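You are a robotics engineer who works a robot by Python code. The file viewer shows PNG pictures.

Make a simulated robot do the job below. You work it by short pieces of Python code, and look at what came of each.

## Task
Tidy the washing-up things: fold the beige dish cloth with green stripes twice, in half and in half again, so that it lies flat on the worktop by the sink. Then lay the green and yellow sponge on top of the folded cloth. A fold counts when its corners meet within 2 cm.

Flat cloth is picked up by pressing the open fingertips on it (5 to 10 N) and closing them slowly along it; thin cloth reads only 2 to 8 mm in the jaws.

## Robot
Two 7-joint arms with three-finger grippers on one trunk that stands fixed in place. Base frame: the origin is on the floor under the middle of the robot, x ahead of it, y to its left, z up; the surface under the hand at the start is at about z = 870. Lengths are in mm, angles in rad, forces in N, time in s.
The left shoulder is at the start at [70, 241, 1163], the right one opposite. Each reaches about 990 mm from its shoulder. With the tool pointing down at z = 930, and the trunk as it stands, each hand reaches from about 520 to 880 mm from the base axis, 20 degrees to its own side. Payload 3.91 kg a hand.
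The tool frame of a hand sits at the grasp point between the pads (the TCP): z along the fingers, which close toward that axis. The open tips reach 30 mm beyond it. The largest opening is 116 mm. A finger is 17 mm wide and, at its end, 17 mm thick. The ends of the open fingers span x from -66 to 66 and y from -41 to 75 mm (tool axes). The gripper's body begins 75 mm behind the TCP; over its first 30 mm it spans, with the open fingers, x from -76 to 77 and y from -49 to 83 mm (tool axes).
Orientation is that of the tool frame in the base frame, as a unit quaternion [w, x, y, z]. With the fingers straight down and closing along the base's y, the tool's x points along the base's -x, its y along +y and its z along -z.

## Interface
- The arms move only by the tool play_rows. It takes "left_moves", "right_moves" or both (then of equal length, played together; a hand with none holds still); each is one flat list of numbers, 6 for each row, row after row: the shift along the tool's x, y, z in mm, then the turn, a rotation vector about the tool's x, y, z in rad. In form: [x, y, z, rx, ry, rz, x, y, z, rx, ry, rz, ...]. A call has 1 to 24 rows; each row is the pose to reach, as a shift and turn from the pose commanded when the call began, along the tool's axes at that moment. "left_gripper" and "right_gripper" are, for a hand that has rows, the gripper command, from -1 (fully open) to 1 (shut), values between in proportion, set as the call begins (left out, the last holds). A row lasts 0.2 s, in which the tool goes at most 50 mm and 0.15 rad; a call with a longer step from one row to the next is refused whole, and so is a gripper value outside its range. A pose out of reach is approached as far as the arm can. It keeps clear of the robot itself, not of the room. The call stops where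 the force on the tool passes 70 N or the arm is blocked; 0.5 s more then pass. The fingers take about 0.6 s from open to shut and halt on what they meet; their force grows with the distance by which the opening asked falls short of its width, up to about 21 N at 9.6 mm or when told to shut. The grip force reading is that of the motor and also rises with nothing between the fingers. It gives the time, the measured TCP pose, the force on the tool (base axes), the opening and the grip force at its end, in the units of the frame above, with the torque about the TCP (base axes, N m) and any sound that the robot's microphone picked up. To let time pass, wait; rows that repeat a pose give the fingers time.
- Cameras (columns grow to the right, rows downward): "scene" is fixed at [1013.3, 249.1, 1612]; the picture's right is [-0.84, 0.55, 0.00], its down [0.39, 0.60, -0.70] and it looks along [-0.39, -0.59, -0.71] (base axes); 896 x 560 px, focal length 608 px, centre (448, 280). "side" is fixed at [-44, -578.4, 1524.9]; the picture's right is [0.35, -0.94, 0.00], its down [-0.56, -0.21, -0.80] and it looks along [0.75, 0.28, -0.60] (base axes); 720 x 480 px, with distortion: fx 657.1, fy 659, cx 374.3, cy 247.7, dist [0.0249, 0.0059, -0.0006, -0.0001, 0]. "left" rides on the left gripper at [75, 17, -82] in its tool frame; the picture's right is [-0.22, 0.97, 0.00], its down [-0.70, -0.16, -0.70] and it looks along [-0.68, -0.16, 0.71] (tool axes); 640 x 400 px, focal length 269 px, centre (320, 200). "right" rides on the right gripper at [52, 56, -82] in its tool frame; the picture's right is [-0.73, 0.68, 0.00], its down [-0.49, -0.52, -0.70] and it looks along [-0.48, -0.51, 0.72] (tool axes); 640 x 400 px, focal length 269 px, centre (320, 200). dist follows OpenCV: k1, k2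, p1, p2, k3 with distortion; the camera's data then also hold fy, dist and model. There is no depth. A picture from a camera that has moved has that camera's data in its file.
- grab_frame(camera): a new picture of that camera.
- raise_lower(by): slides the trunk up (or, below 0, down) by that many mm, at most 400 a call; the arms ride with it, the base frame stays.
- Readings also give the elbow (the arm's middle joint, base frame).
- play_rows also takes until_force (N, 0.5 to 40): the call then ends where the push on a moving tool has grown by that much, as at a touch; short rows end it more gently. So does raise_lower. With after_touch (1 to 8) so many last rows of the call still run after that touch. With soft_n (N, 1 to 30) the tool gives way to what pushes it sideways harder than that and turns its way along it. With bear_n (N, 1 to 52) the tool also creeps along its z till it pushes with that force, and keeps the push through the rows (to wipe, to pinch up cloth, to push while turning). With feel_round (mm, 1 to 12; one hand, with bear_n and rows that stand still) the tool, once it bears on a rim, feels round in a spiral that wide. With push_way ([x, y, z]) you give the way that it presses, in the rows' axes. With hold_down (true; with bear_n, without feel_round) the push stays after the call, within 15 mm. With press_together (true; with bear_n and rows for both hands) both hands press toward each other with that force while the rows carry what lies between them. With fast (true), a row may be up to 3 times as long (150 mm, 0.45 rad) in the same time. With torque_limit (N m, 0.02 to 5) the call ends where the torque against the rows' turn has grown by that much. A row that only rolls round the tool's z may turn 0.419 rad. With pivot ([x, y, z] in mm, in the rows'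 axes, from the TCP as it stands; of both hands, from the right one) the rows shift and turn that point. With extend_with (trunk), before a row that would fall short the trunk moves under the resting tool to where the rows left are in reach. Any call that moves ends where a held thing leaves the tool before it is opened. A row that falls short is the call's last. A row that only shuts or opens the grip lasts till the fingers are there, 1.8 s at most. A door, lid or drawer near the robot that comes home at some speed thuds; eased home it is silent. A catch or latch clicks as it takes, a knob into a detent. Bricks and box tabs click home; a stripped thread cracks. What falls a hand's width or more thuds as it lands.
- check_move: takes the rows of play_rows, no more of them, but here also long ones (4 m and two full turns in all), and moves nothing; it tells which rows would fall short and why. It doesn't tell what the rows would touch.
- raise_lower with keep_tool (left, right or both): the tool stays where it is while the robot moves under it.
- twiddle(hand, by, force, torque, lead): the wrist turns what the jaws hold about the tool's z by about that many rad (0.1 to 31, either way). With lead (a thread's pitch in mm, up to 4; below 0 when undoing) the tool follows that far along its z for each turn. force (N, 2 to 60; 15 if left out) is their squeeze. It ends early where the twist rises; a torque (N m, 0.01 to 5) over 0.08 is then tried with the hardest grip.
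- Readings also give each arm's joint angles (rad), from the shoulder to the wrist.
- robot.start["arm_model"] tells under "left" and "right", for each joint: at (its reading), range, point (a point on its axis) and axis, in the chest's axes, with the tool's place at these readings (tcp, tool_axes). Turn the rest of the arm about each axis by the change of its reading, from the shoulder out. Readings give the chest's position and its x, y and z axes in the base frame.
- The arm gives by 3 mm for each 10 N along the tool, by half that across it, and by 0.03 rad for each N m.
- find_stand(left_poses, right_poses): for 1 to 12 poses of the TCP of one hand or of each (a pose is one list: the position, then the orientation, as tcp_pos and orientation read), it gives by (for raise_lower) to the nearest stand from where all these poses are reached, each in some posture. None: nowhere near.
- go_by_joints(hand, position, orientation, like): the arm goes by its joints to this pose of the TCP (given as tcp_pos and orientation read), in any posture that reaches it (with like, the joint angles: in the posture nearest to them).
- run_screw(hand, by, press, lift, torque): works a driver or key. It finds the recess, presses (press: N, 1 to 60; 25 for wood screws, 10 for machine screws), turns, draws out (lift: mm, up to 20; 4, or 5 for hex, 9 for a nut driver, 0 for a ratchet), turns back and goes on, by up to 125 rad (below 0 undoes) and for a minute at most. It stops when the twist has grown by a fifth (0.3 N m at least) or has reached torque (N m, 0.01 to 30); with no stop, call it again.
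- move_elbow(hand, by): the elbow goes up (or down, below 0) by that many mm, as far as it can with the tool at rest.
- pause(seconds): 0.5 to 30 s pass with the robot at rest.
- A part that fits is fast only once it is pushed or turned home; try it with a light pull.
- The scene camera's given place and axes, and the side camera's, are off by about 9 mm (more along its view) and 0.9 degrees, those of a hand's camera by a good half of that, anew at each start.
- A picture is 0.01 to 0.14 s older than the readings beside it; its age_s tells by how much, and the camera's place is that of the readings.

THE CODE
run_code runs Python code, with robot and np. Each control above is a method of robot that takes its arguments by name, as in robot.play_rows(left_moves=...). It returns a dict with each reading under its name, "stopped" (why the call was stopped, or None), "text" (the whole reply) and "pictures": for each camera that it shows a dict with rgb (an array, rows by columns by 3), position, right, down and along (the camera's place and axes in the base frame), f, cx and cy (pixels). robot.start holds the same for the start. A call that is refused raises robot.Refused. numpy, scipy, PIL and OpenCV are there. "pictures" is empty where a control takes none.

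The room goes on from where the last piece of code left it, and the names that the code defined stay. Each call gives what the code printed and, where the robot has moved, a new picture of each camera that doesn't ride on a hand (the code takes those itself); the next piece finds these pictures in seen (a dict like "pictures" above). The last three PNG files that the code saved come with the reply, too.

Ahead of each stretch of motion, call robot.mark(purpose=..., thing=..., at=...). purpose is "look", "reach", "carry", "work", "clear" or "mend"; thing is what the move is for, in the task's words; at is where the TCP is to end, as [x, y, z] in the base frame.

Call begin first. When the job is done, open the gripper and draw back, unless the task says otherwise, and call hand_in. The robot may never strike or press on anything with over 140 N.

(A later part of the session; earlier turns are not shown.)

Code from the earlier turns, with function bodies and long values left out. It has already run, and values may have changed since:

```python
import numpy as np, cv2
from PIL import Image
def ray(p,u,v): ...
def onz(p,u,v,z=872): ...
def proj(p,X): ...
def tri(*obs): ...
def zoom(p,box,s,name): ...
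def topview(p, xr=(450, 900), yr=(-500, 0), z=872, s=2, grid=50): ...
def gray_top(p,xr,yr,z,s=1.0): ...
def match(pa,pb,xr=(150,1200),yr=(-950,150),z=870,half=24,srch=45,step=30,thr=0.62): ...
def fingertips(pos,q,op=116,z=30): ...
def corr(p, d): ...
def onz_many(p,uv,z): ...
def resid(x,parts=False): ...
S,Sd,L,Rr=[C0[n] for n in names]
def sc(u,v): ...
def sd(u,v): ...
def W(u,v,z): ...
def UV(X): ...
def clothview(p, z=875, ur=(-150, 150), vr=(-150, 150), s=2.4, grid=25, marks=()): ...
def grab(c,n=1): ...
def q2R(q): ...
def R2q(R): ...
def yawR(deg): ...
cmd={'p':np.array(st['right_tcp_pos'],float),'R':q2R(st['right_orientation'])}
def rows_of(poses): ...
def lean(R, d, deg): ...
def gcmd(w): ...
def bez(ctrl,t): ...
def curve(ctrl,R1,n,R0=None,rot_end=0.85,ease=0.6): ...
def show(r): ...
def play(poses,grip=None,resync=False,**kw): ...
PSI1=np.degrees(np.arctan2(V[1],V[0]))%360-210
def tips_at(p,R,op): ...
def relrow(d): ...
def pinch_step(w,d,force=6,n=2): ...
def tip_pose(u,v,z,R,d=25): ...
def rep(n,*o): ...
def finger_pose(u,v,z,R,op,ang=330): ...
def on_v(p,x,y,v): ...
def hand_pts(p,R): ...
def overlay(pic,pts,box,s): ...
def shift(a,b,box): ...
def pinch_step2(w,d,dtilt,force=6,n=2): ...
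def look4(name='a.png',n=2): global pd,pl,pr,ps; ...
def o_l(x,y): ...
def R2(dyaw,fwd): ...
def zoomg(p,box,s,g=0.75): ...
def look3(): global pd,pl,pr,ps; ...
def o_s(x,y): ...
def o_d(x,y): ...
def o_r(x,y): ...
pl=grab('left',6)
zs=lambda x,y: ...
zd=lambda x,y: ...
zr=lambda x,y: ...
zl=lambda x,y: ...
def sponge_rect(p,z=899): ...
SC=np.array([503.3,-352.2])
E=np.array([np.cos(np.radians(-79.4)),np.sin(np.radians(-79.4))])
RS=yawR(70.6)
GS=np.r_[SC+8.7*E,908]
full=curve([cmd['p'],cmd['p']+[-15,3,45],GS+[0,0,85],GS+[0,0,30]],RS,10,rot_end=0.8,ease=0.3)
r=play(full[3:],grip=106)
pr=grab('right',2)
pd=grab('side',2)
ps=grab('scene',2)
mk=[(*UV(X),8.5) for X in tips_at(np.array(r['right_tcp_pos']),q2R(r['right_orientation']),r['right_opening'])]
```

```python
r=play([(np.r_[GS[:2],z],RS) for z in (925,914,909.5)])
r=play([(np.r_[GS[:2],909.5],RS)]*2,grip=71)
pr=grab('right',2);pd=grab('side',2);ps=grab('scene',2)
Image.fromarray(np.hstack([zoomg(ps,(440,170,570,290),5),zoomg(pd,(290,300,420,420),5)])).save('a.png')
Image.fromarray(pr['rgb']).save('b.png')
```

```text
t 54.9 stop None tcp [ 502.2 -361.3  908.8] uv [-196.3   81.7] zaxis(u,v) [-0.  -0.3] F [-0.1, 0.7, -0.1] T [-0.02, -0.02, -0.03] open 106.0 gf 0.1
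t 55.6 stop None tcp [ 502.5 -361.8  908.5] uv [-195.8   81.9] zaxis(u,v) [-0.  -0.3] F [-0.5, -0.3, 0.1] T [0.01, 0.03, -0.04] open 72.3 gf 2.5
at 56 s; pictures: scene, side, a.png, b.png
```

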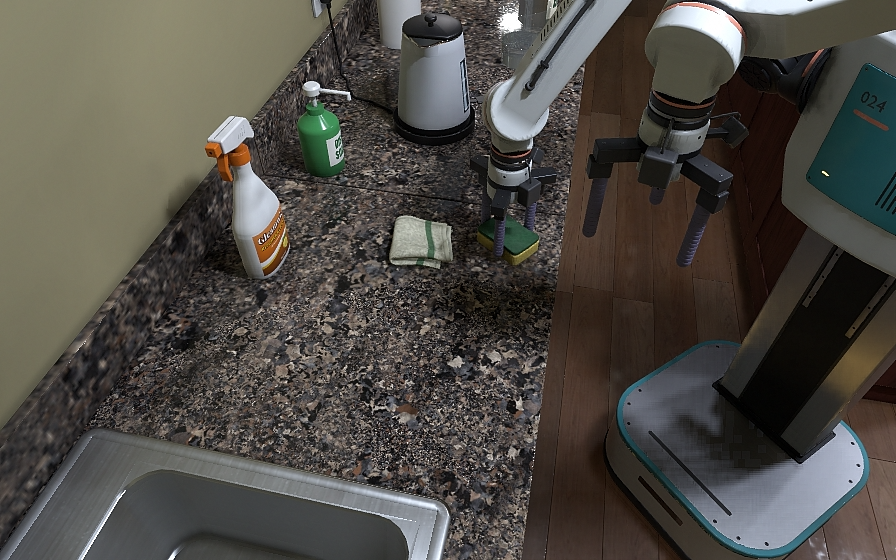

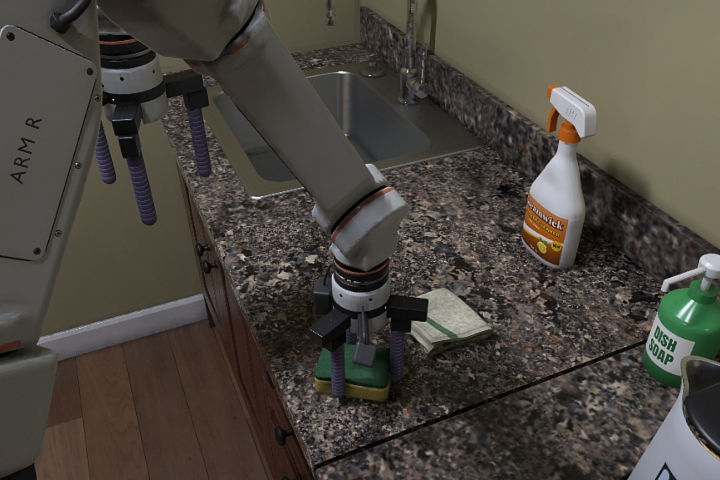

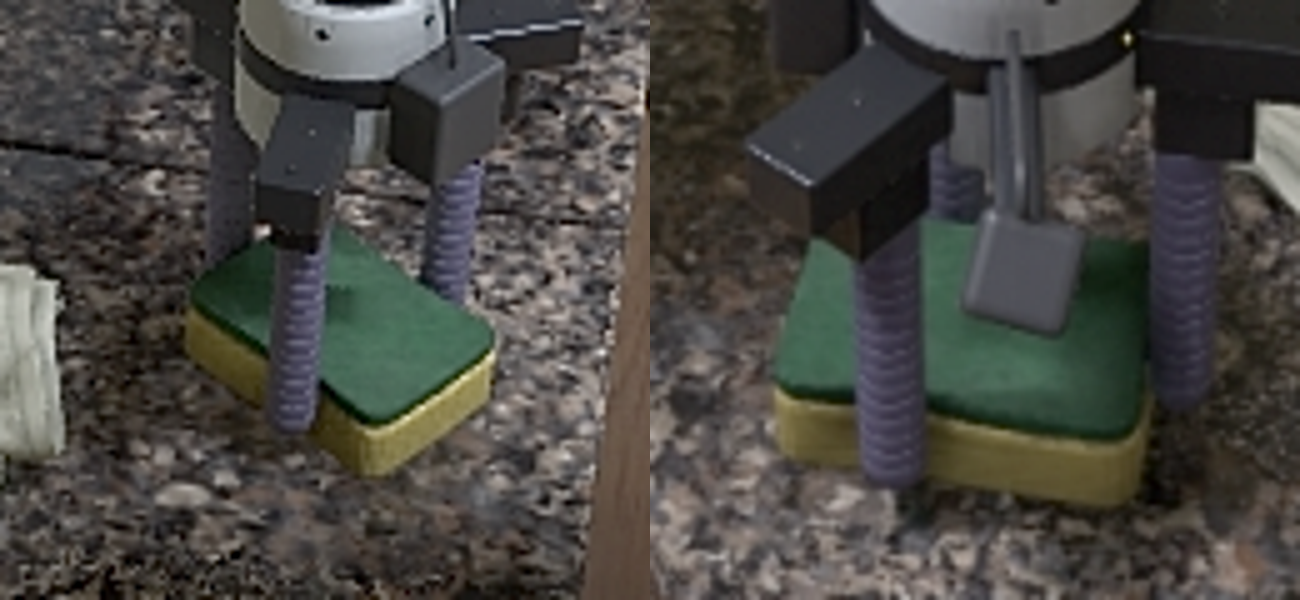

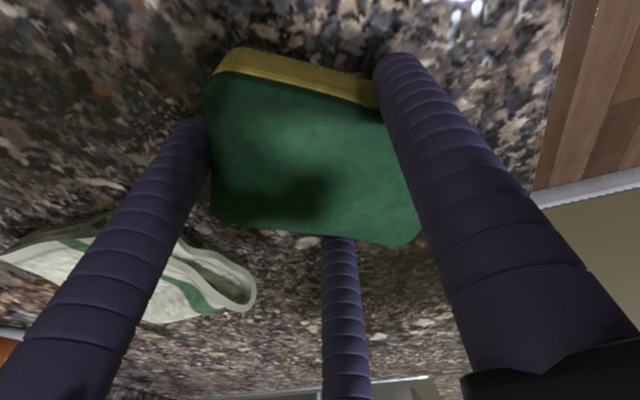

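```python
pr=grab('right',6);pl=grab('left',6);ps=grab('scene',6)
cands=[W(-105,0,890),W(-91.3,-3.9,880.7),W(-107,5.5,889),W(-111,17.6,884)]
def ov(pic,box,s):
    im=zoomg(pic,box,s,0.7)
    for q,c in zip(proj(pic,np.array(cands)),[(255,0,0),(0,0,255),(255,255,0),(255,0,255)]): cv2.circle(im,(int((q[0]-box[0])*s),int((q[1]-box[1])*s)),4,c,-1)
    return im
Image.fromarray(np.hstack([ov(pr,(165,230,275,330),7),ov(pl,(115,160,185,210),14)])).save('a.png')
Image.fromarray(ov(ps,(385,210,460,275),12)).save('b.png')
```

```text
at 56 s; pictures: a.png, b.png
```

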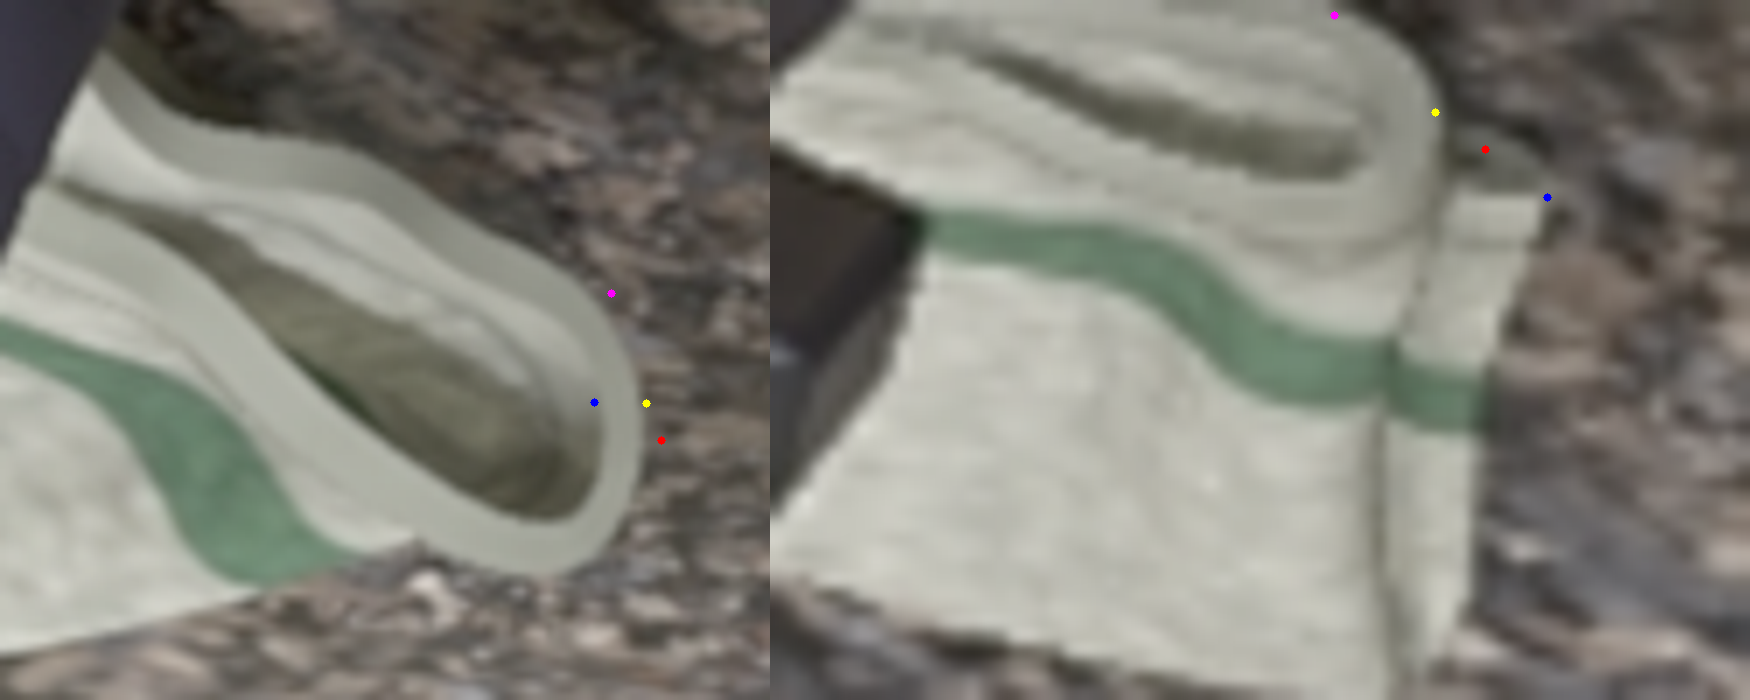

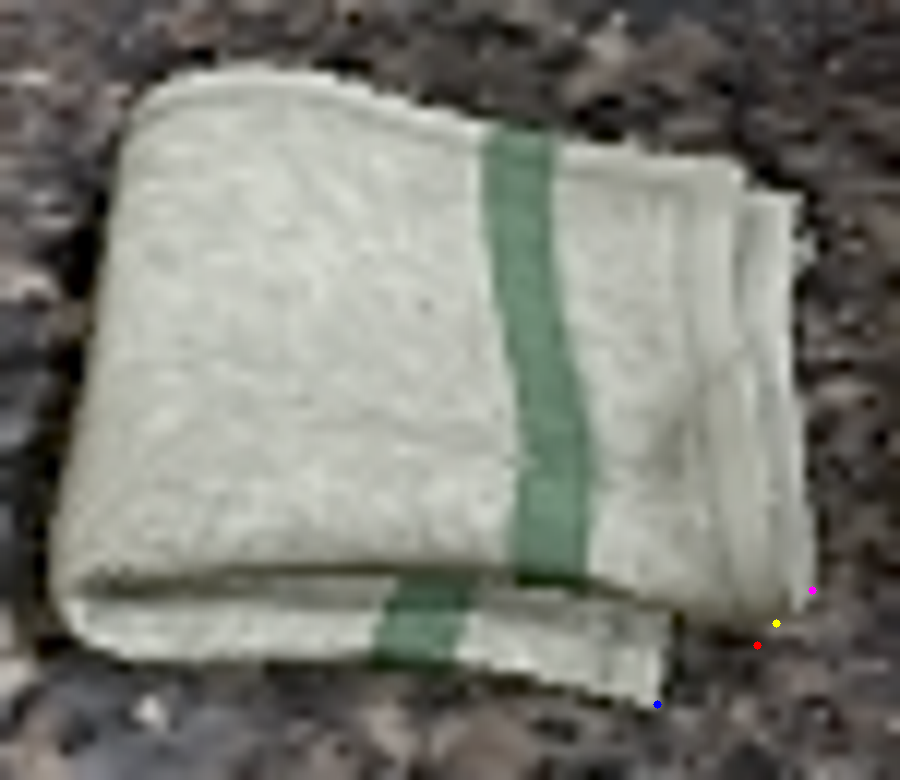

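```python
RP0=yawR(PSI1+3.0)
PH=W(-54,59,950)
robot.mark(purpose='carry',thing='green and yellow sponge',at=[float(x) for x in W(-52,59,931)])
poses=[(cmd['p']+[0,0,1],RS)]+curve([cmd['p']+[0,0,1],cmd['p']+[0,0,75],PH+[-25,12,45],PH],RP0,10,rot_end=0.95,ease=0.4)
for p,R in poses: print(UV(p).round(),p[2].round(),end=' | ')
print()
r=play(poses,grip=66)
ps=grab('scene',3);pd=grab('side',3);pr=grab('right',2)
Image.fromarray(np.hstack([zoomg(ps,(360,170,480,290),6),zoomg(pd,(380,250,520,370),6)])).save('a.png')
zt=r['right_tcp_pos'][2]-8.5
Image.fromarray(np.hstack([clothview(q,z=zt,ur=(-140,40),vr=(-30,140),s=3.2) for q in (ps,pd,pr)])).save('b.png')
```

```text
[-195.   80.] 910.0 | [-193.   79.] 924.0 | [-188.   79.] 939.0 | [-176.   77.] 955.0 | [-158.   75.] 967.0 | [-138.   72.] 974.0 | [-116.   69.] 977.0 | [-95.  66.] 975.0 | [-76.  63.] 969.0 | [-62.  61.] 960.0 | [-54.  59.] 950.0 | 
t 58.4 stop None tcp [ 627.2 -433.8  949.2] uv [-53.5  59.9] zaxis(u,v) [-0.2  0. ] F [0.5, 0.6, 0.6] T [0.02, 0.03, -0.06] open 67.7 gf 3.1
at 58 s; pictures: scene, side, a.png, b.png
```

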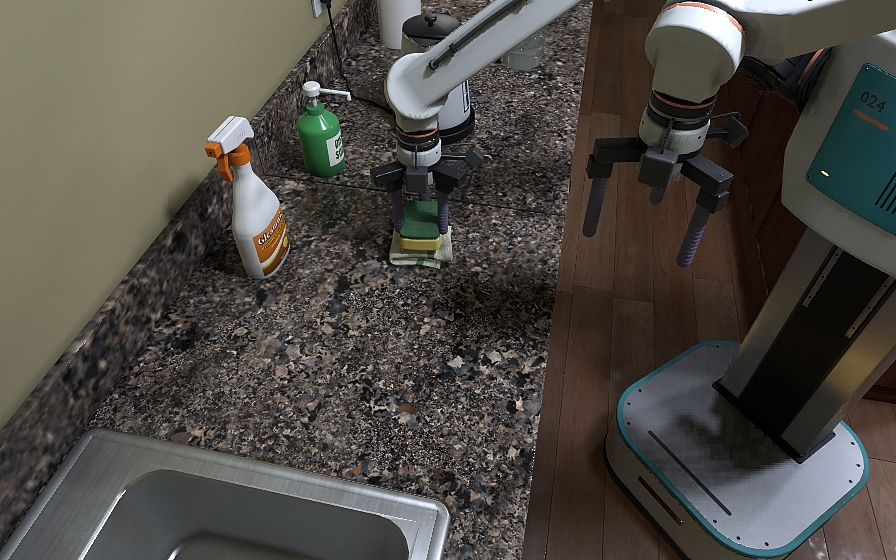

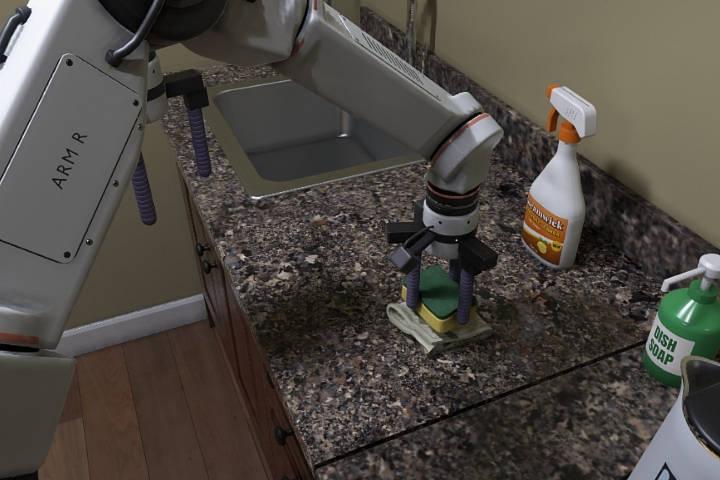

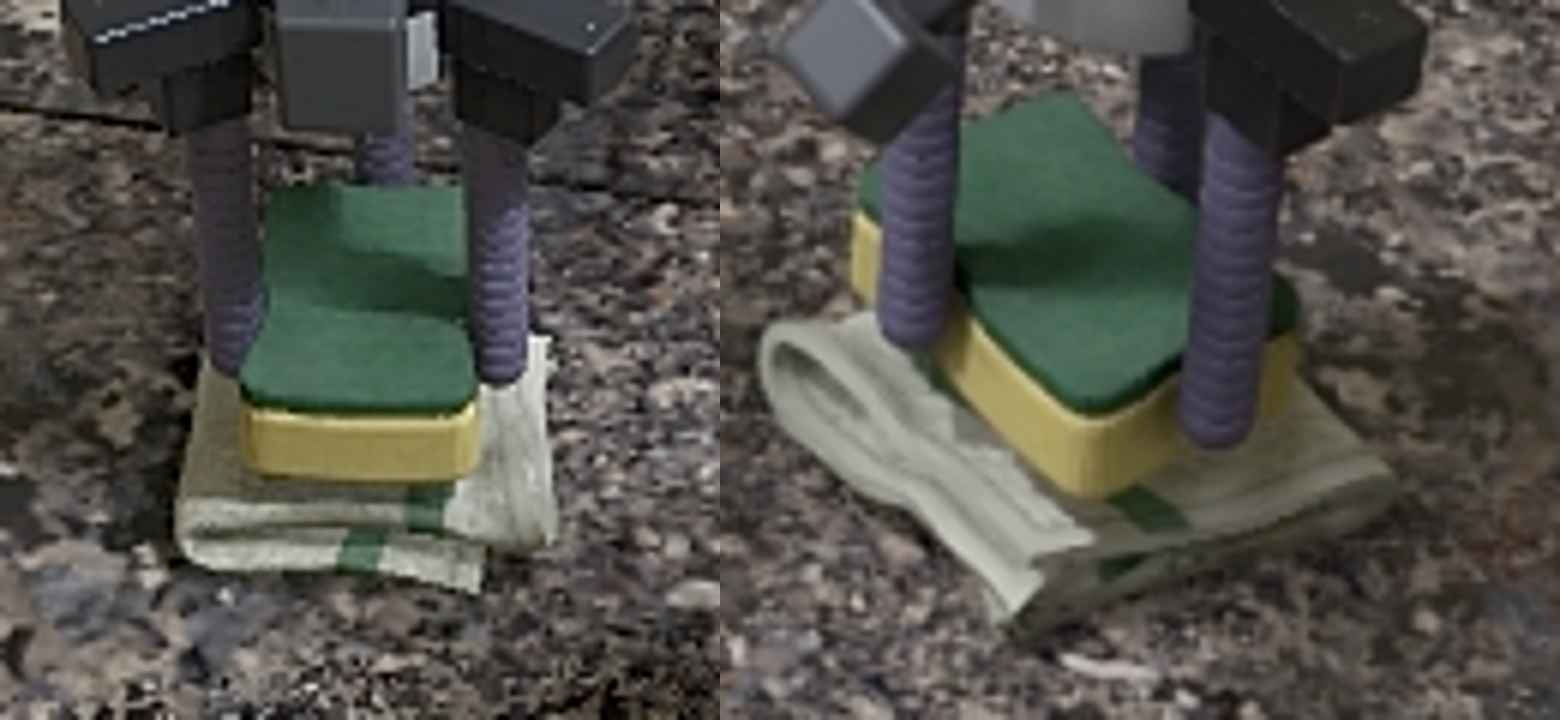

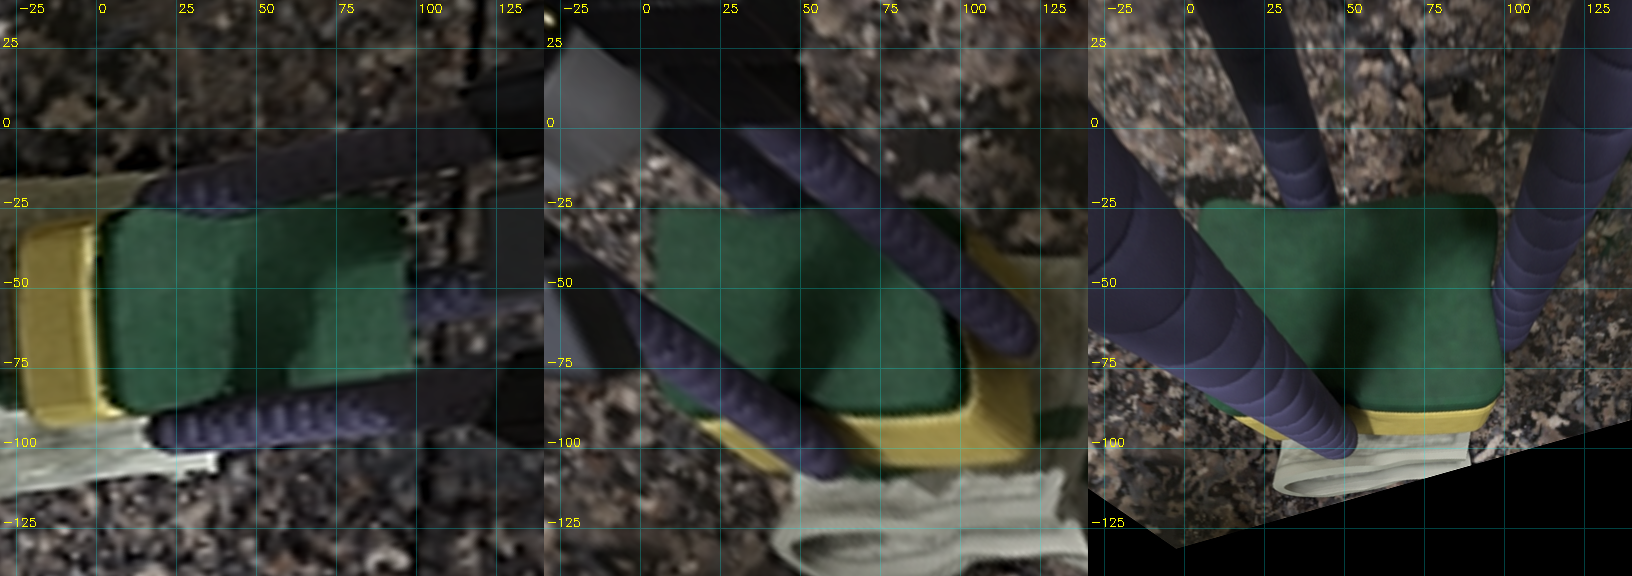

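```python
poses=[(W(-54,59,942),yawR(PSI1+3)),(W(-54,58.5,937),yawR(PSI1+2.6)),(W(-53,58,933),yawR(PSI1+1.5)),(W(-52,57.5,930.5),yawR(PSI1+0.3)),(W(-51.5,57,929.5),yawR(PSI1-0.3))]
r=play(poses)
ps=grab('scene',4);pd=grab('side',4);pr=grab('right',2);pl=grab('left',4)
Image.fromarray(np.hstack([zoomg(ps,(375,190,465,280),8),zoomg(pd,(380,270,505,360),8)])).save('a.png')
Image.fromarray(np.hstack([zoomg(pr,(180,0,500,200),3),np.rot90(zoomg(pl,(100,145,190,220),8),2)])).save('b.png')
```

```text
t 59.6 stop None tcp [ 630.8 -433.4  929.2] uv [-50.9  57.4] zaxis(u,v) [-0.1  0.1] F [-0.2, -0.4, 1.3] T [-0.02, -0.01, 0.03] open 67.7 gf 3.0
at 60 s; pictures: scene, side, a.png, b.png
```

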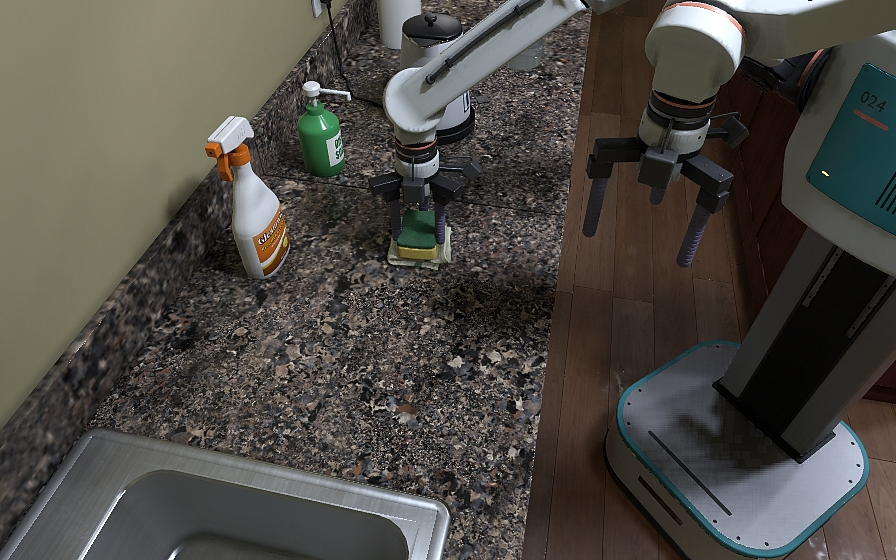

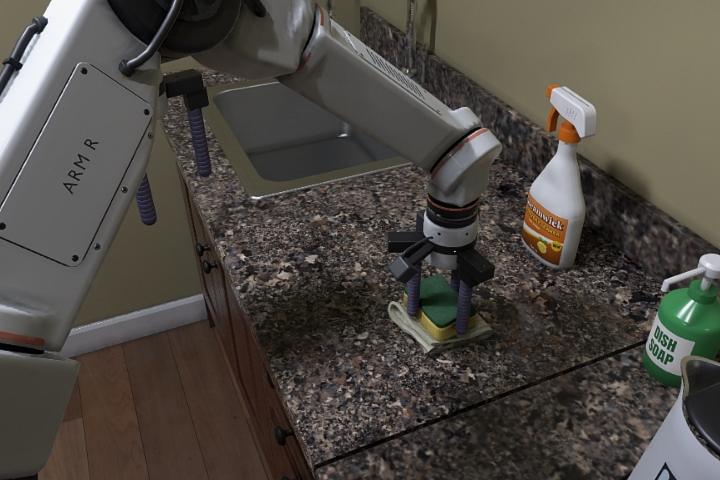

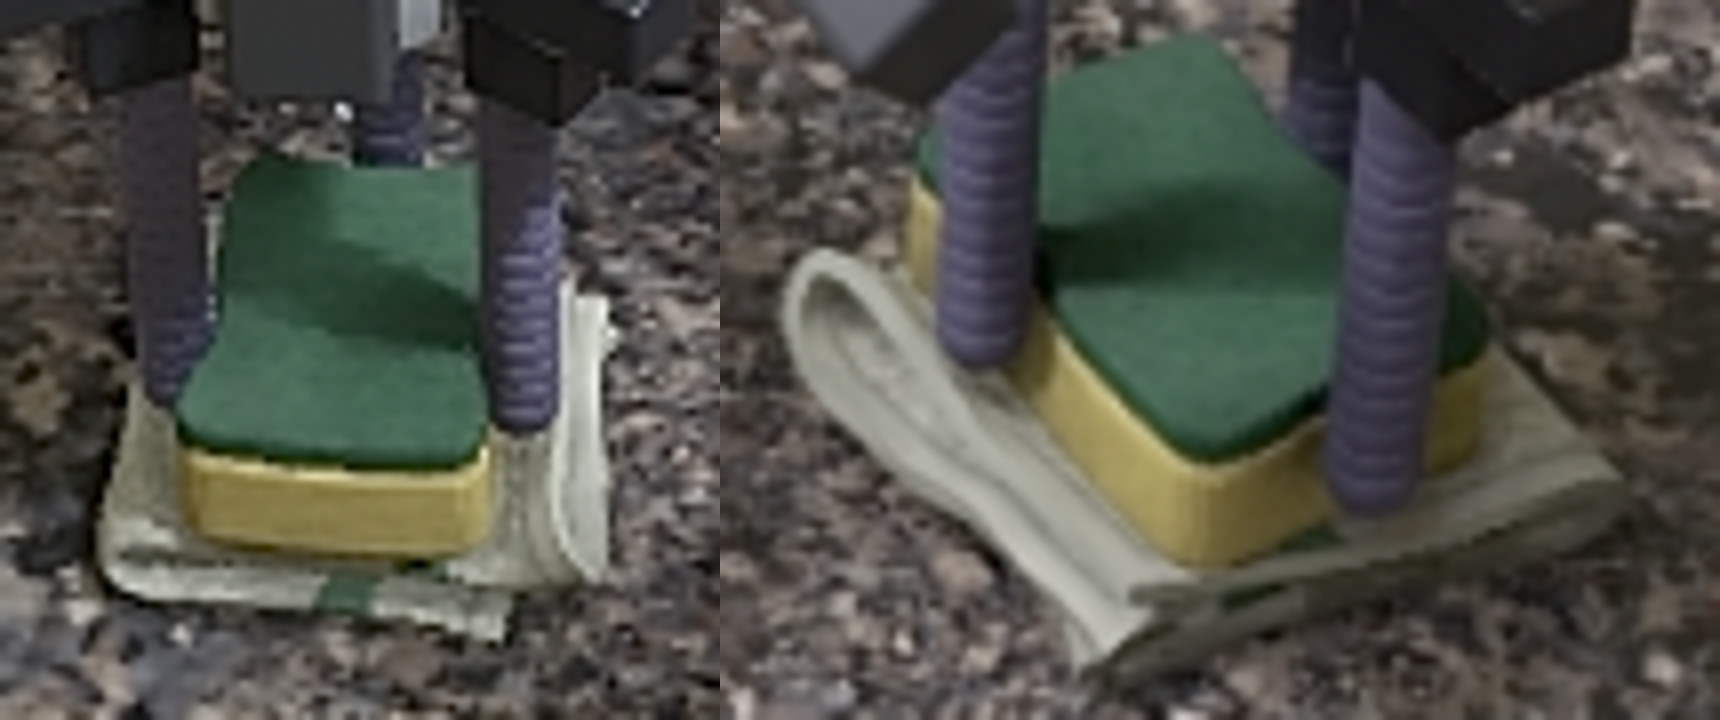

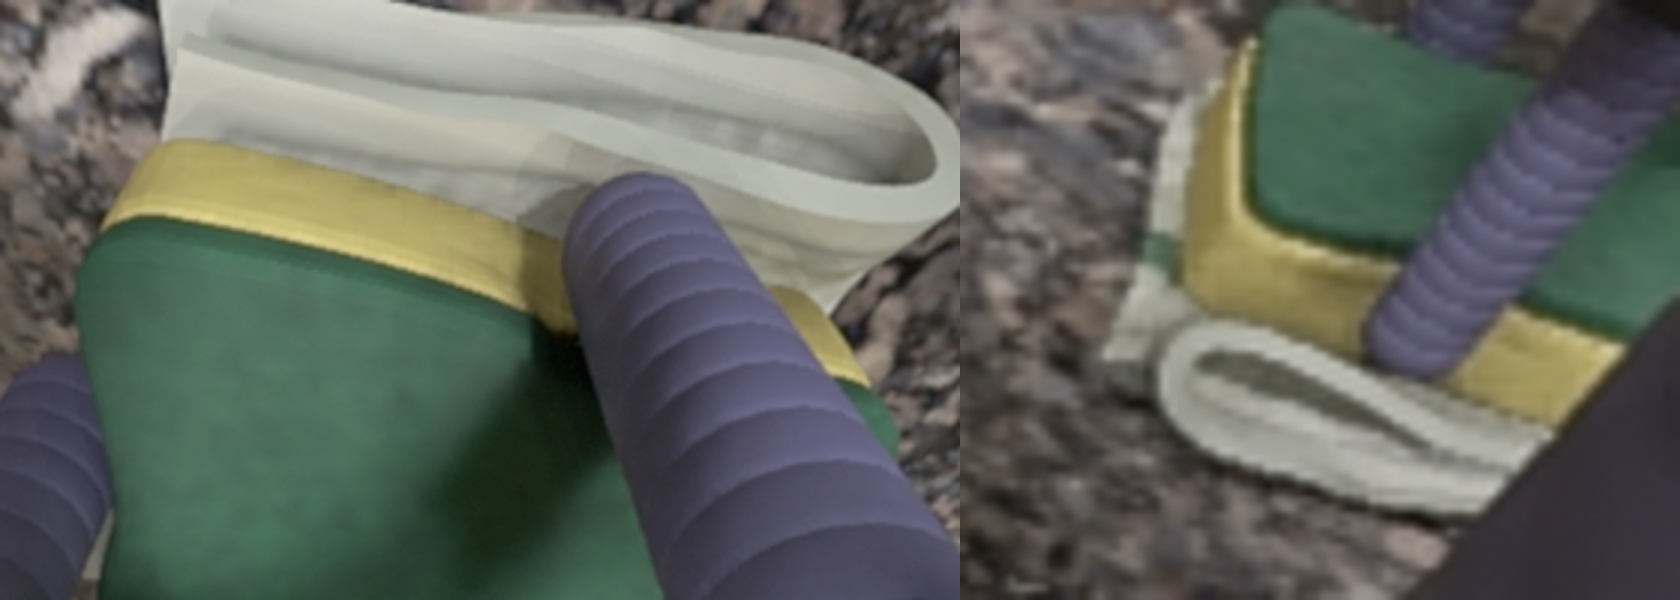

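```python
PEND=W(-130,45,1075)
robot.mark(purpose='clear',thing='green and yellow sponge',at=[float(x) for x in PEND])
p0=cmd['p'].copy();Rk=cmd['R']
r=play([(p0+[0,0,z],Rk) for z in (0.5,1.5,3,12,28,46)],grip=88)
r=play(curve([cmd['p'],cmd['p']+[0,0,45],PEND+[20,-15,-15],PEND],Rk,5),grip=116)
ps=grab('scene',8);pd=grab('side',8);pr=grab('right',4);pl=grab('left',6)
Image.fromarray(np.hstack([zoomg(ps,(375,190,465,280),9),zoomg(pd,(380,270,505,360),9)])).save('a.png')
Image.fromarray(np.rot90(zoomg(pl,(100,145,190,220),10),2)).save('b.png')
Image.fromarray(zoomg(pr,(0,0,640,400),2)).save('c.png')
```

```text
t 61.8 stop None tcp [ 629.1 -433.6  975.4] uv [-52.1  58.6] zaxis(u,v) [-0.1  0.1] F [0.0, -0.2, -0.2] T [0.01, 0.04, -0.02] open 87.5 gf 0.0
t 63.8 stop None tcp [ 575.  -373.3 1073.2] uv [-132.1   45.4] zaxis(u,v) [-0.2  0.1] F [0.6, -0.2, -0.4] T [0.0, -0.03, -0.02] open 115.7 gf 0.1
at 64 s; pictures: scene, side, a.png, b.png, c.png
```

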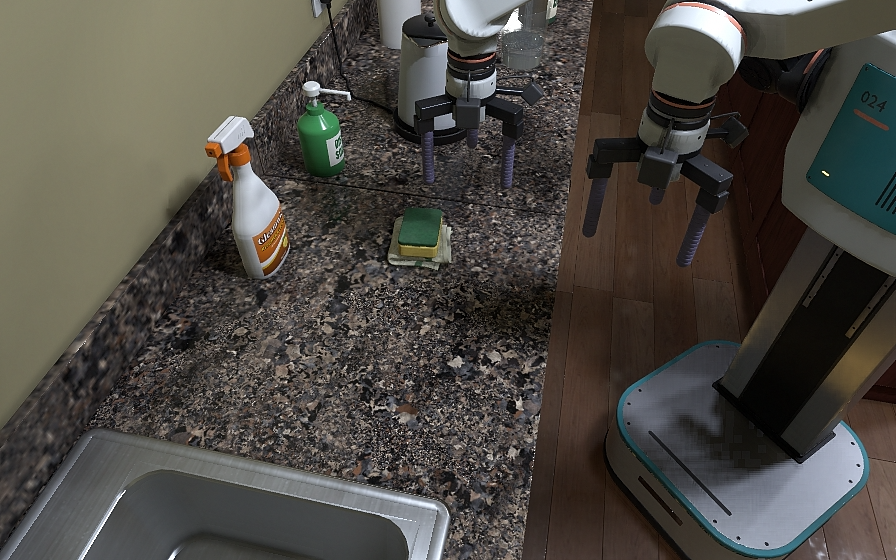

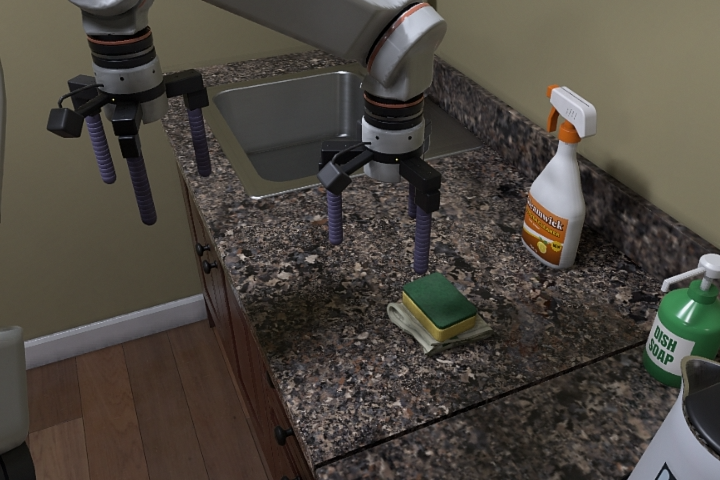

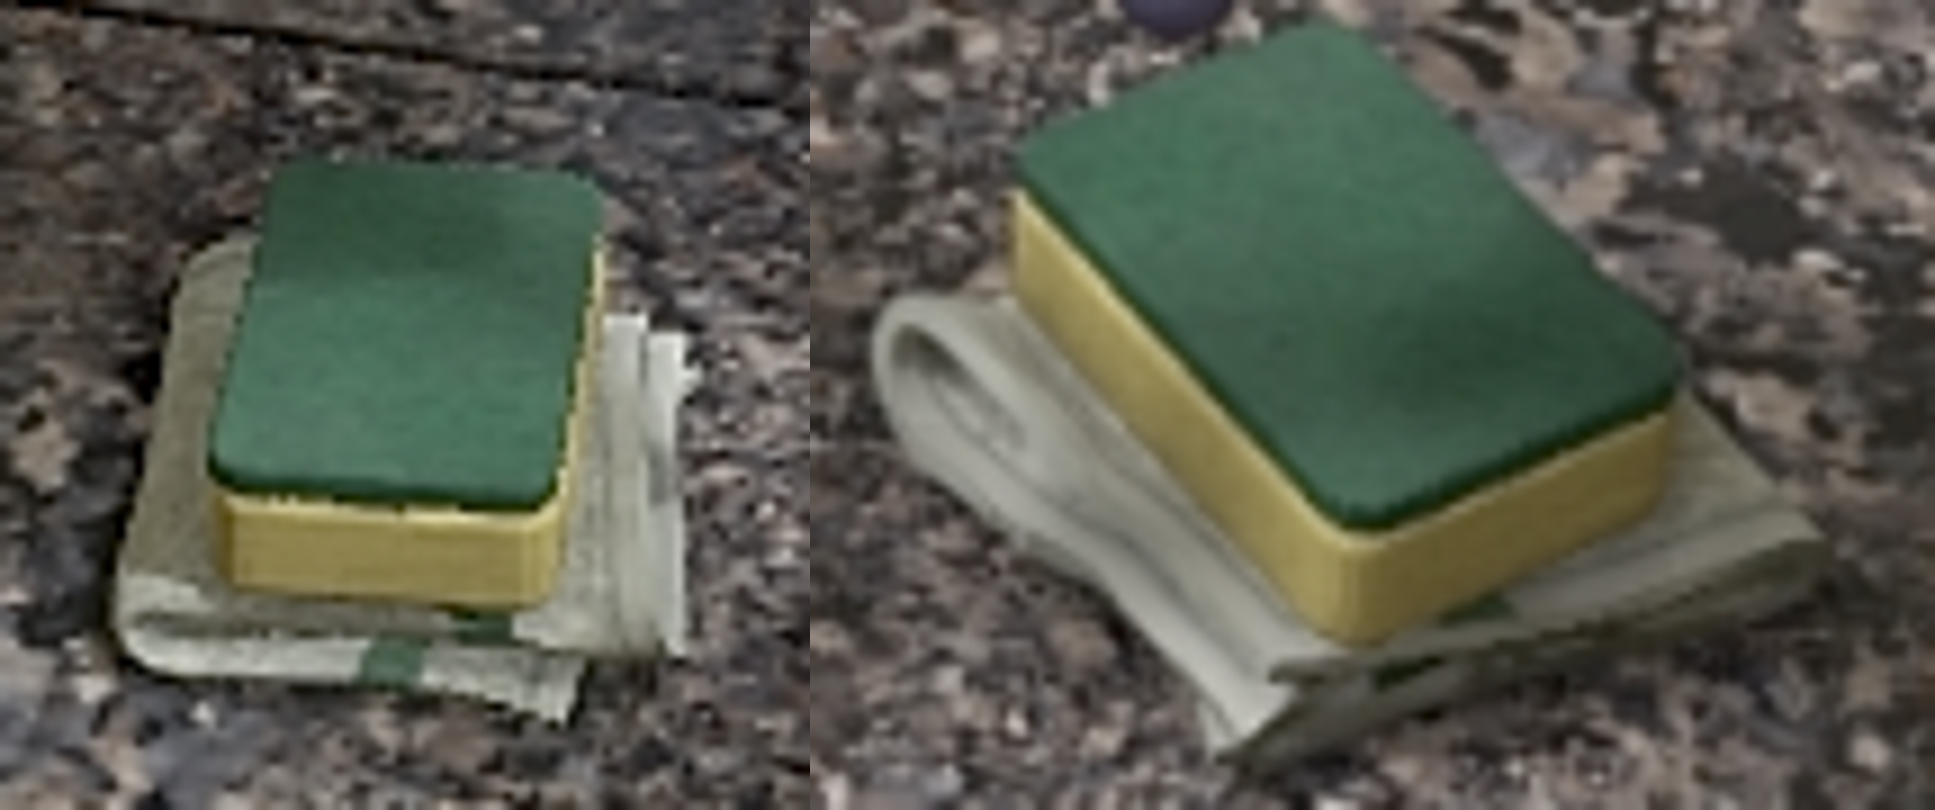

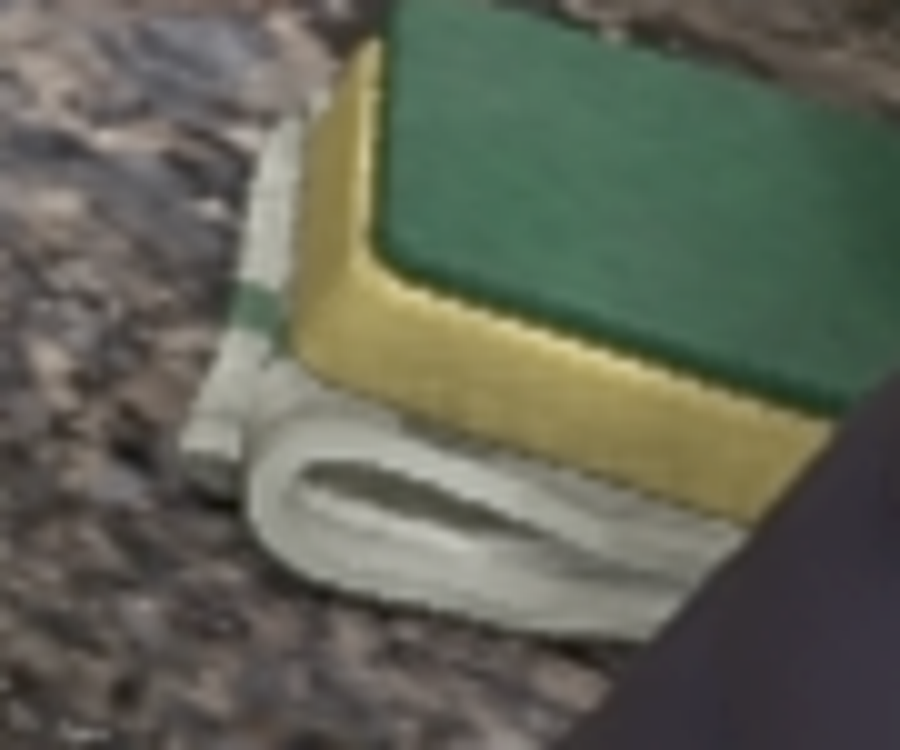

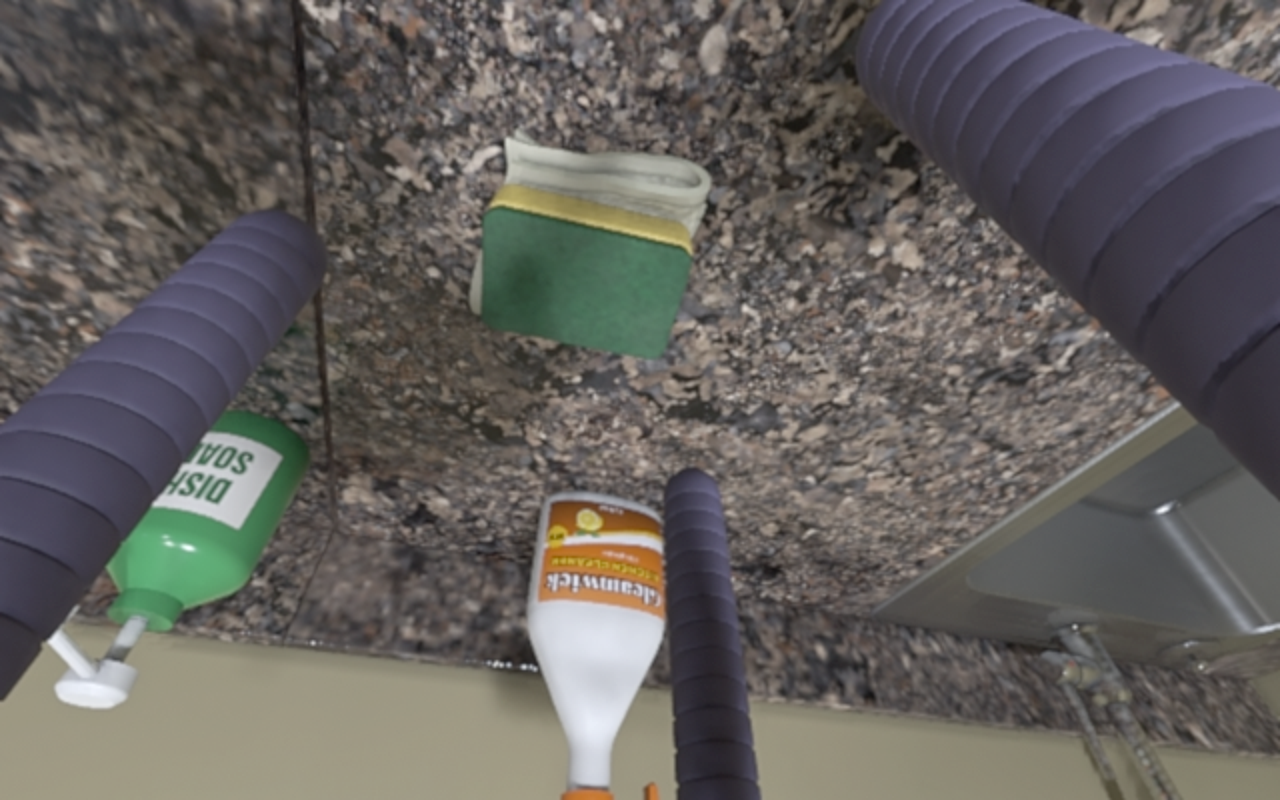

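```python
a_s=lambda x,y:(ps,375+x/9,190+y/9)
a_d=lambda x,y:(pd,380+(x-810)/9,270+y/9)
a_l=lambda x,y:(pl,100+(900-x)/10,145+(750-y)/10)
C_=rep('C',a_s(645,316),a_d(1268,668))
B_=rep('B',a_s(686,336),a_d(1222,750))
M1=rep('Mnear',a_s(566,722),a_l(180,452))
M2=rep('Mfar',a_s(650,660),a_l(246,500),a_d(873,345))
print('C-B',np.linalg.norm((C_-B_)[:2]).round(1),'M',np.linalg.norm((M1-M2)[:2]).round(1))
print('low corner on plane',UV(onz(*a_d(1230,772),873)).round(1))
print('spray',shift(S['rgb'],ps['rgb'],(200,110,295,285)),'soap',shift(S['rgb'],ps['rgb'],(292,78,355,180)),'kettle',shift(Sd['rgb'],pd['rgb'],(630,350,720,480)))
Image.fromarray(np.hstack([zoomg(pd,(412,325,462,362),18,0.5),zoomg(pr,(240,60,285,97),18,0.6)])).save('a.png')
```

```text
C uv [-93.3  92.8] z 892.9 err [0.6 0.6]
B uv [-102.2   96.4] z 884.4 err [1.9 1.9]
Mnear uv [-88.3  -5.4] z 878.3 err [0. 0.]
Mfar uv [-104.9    0.4] z 890.1 err [1.5 1.1 1.1]
C-B 9.6 M 17.6
low corner on plane [-99.2  92. ]
spray [-0. -0.] soap [ 0.03 -0.02] kettle [-0.06  0.56]
at 64 s; pictures: a.png
```

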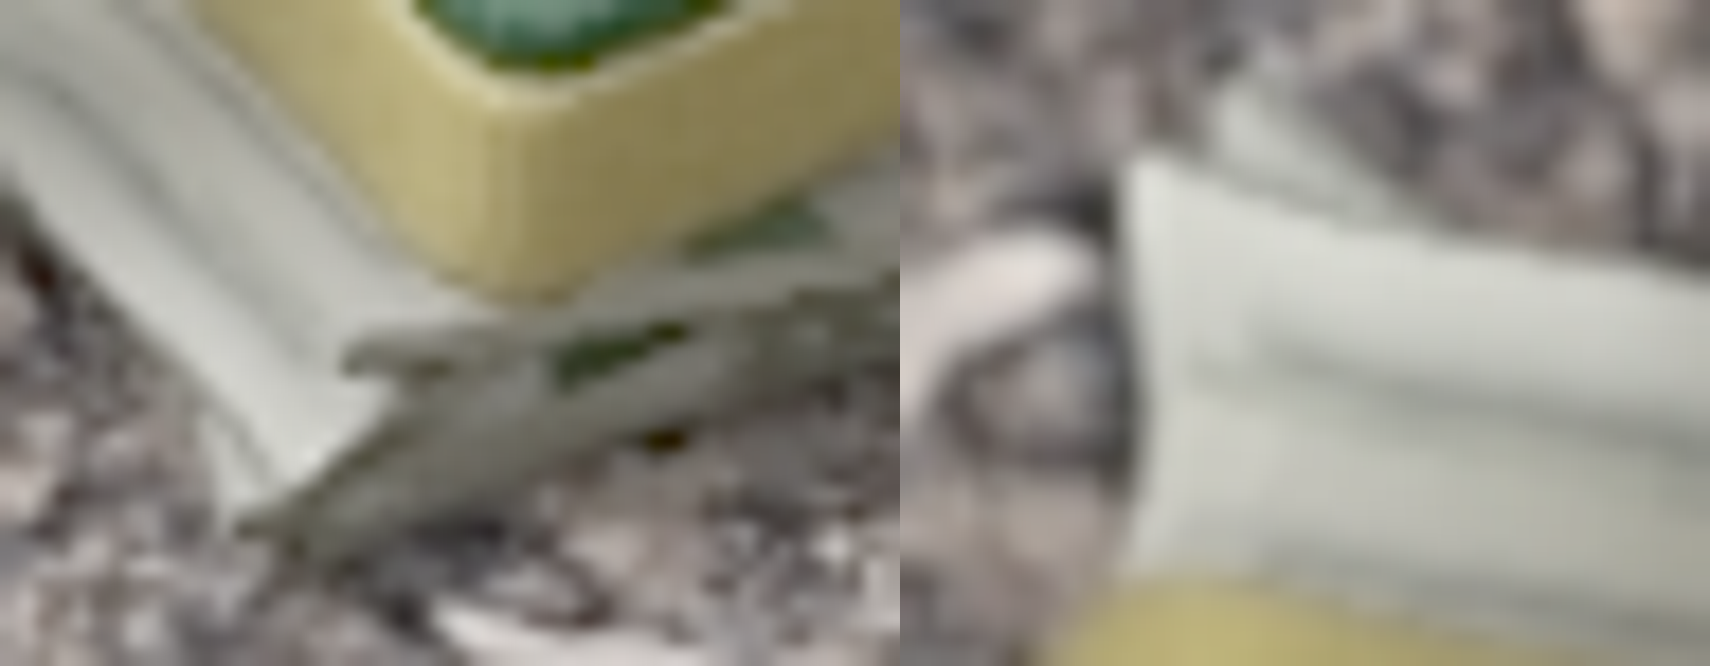

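Request:
hand_in()

```text
Handed in.
```

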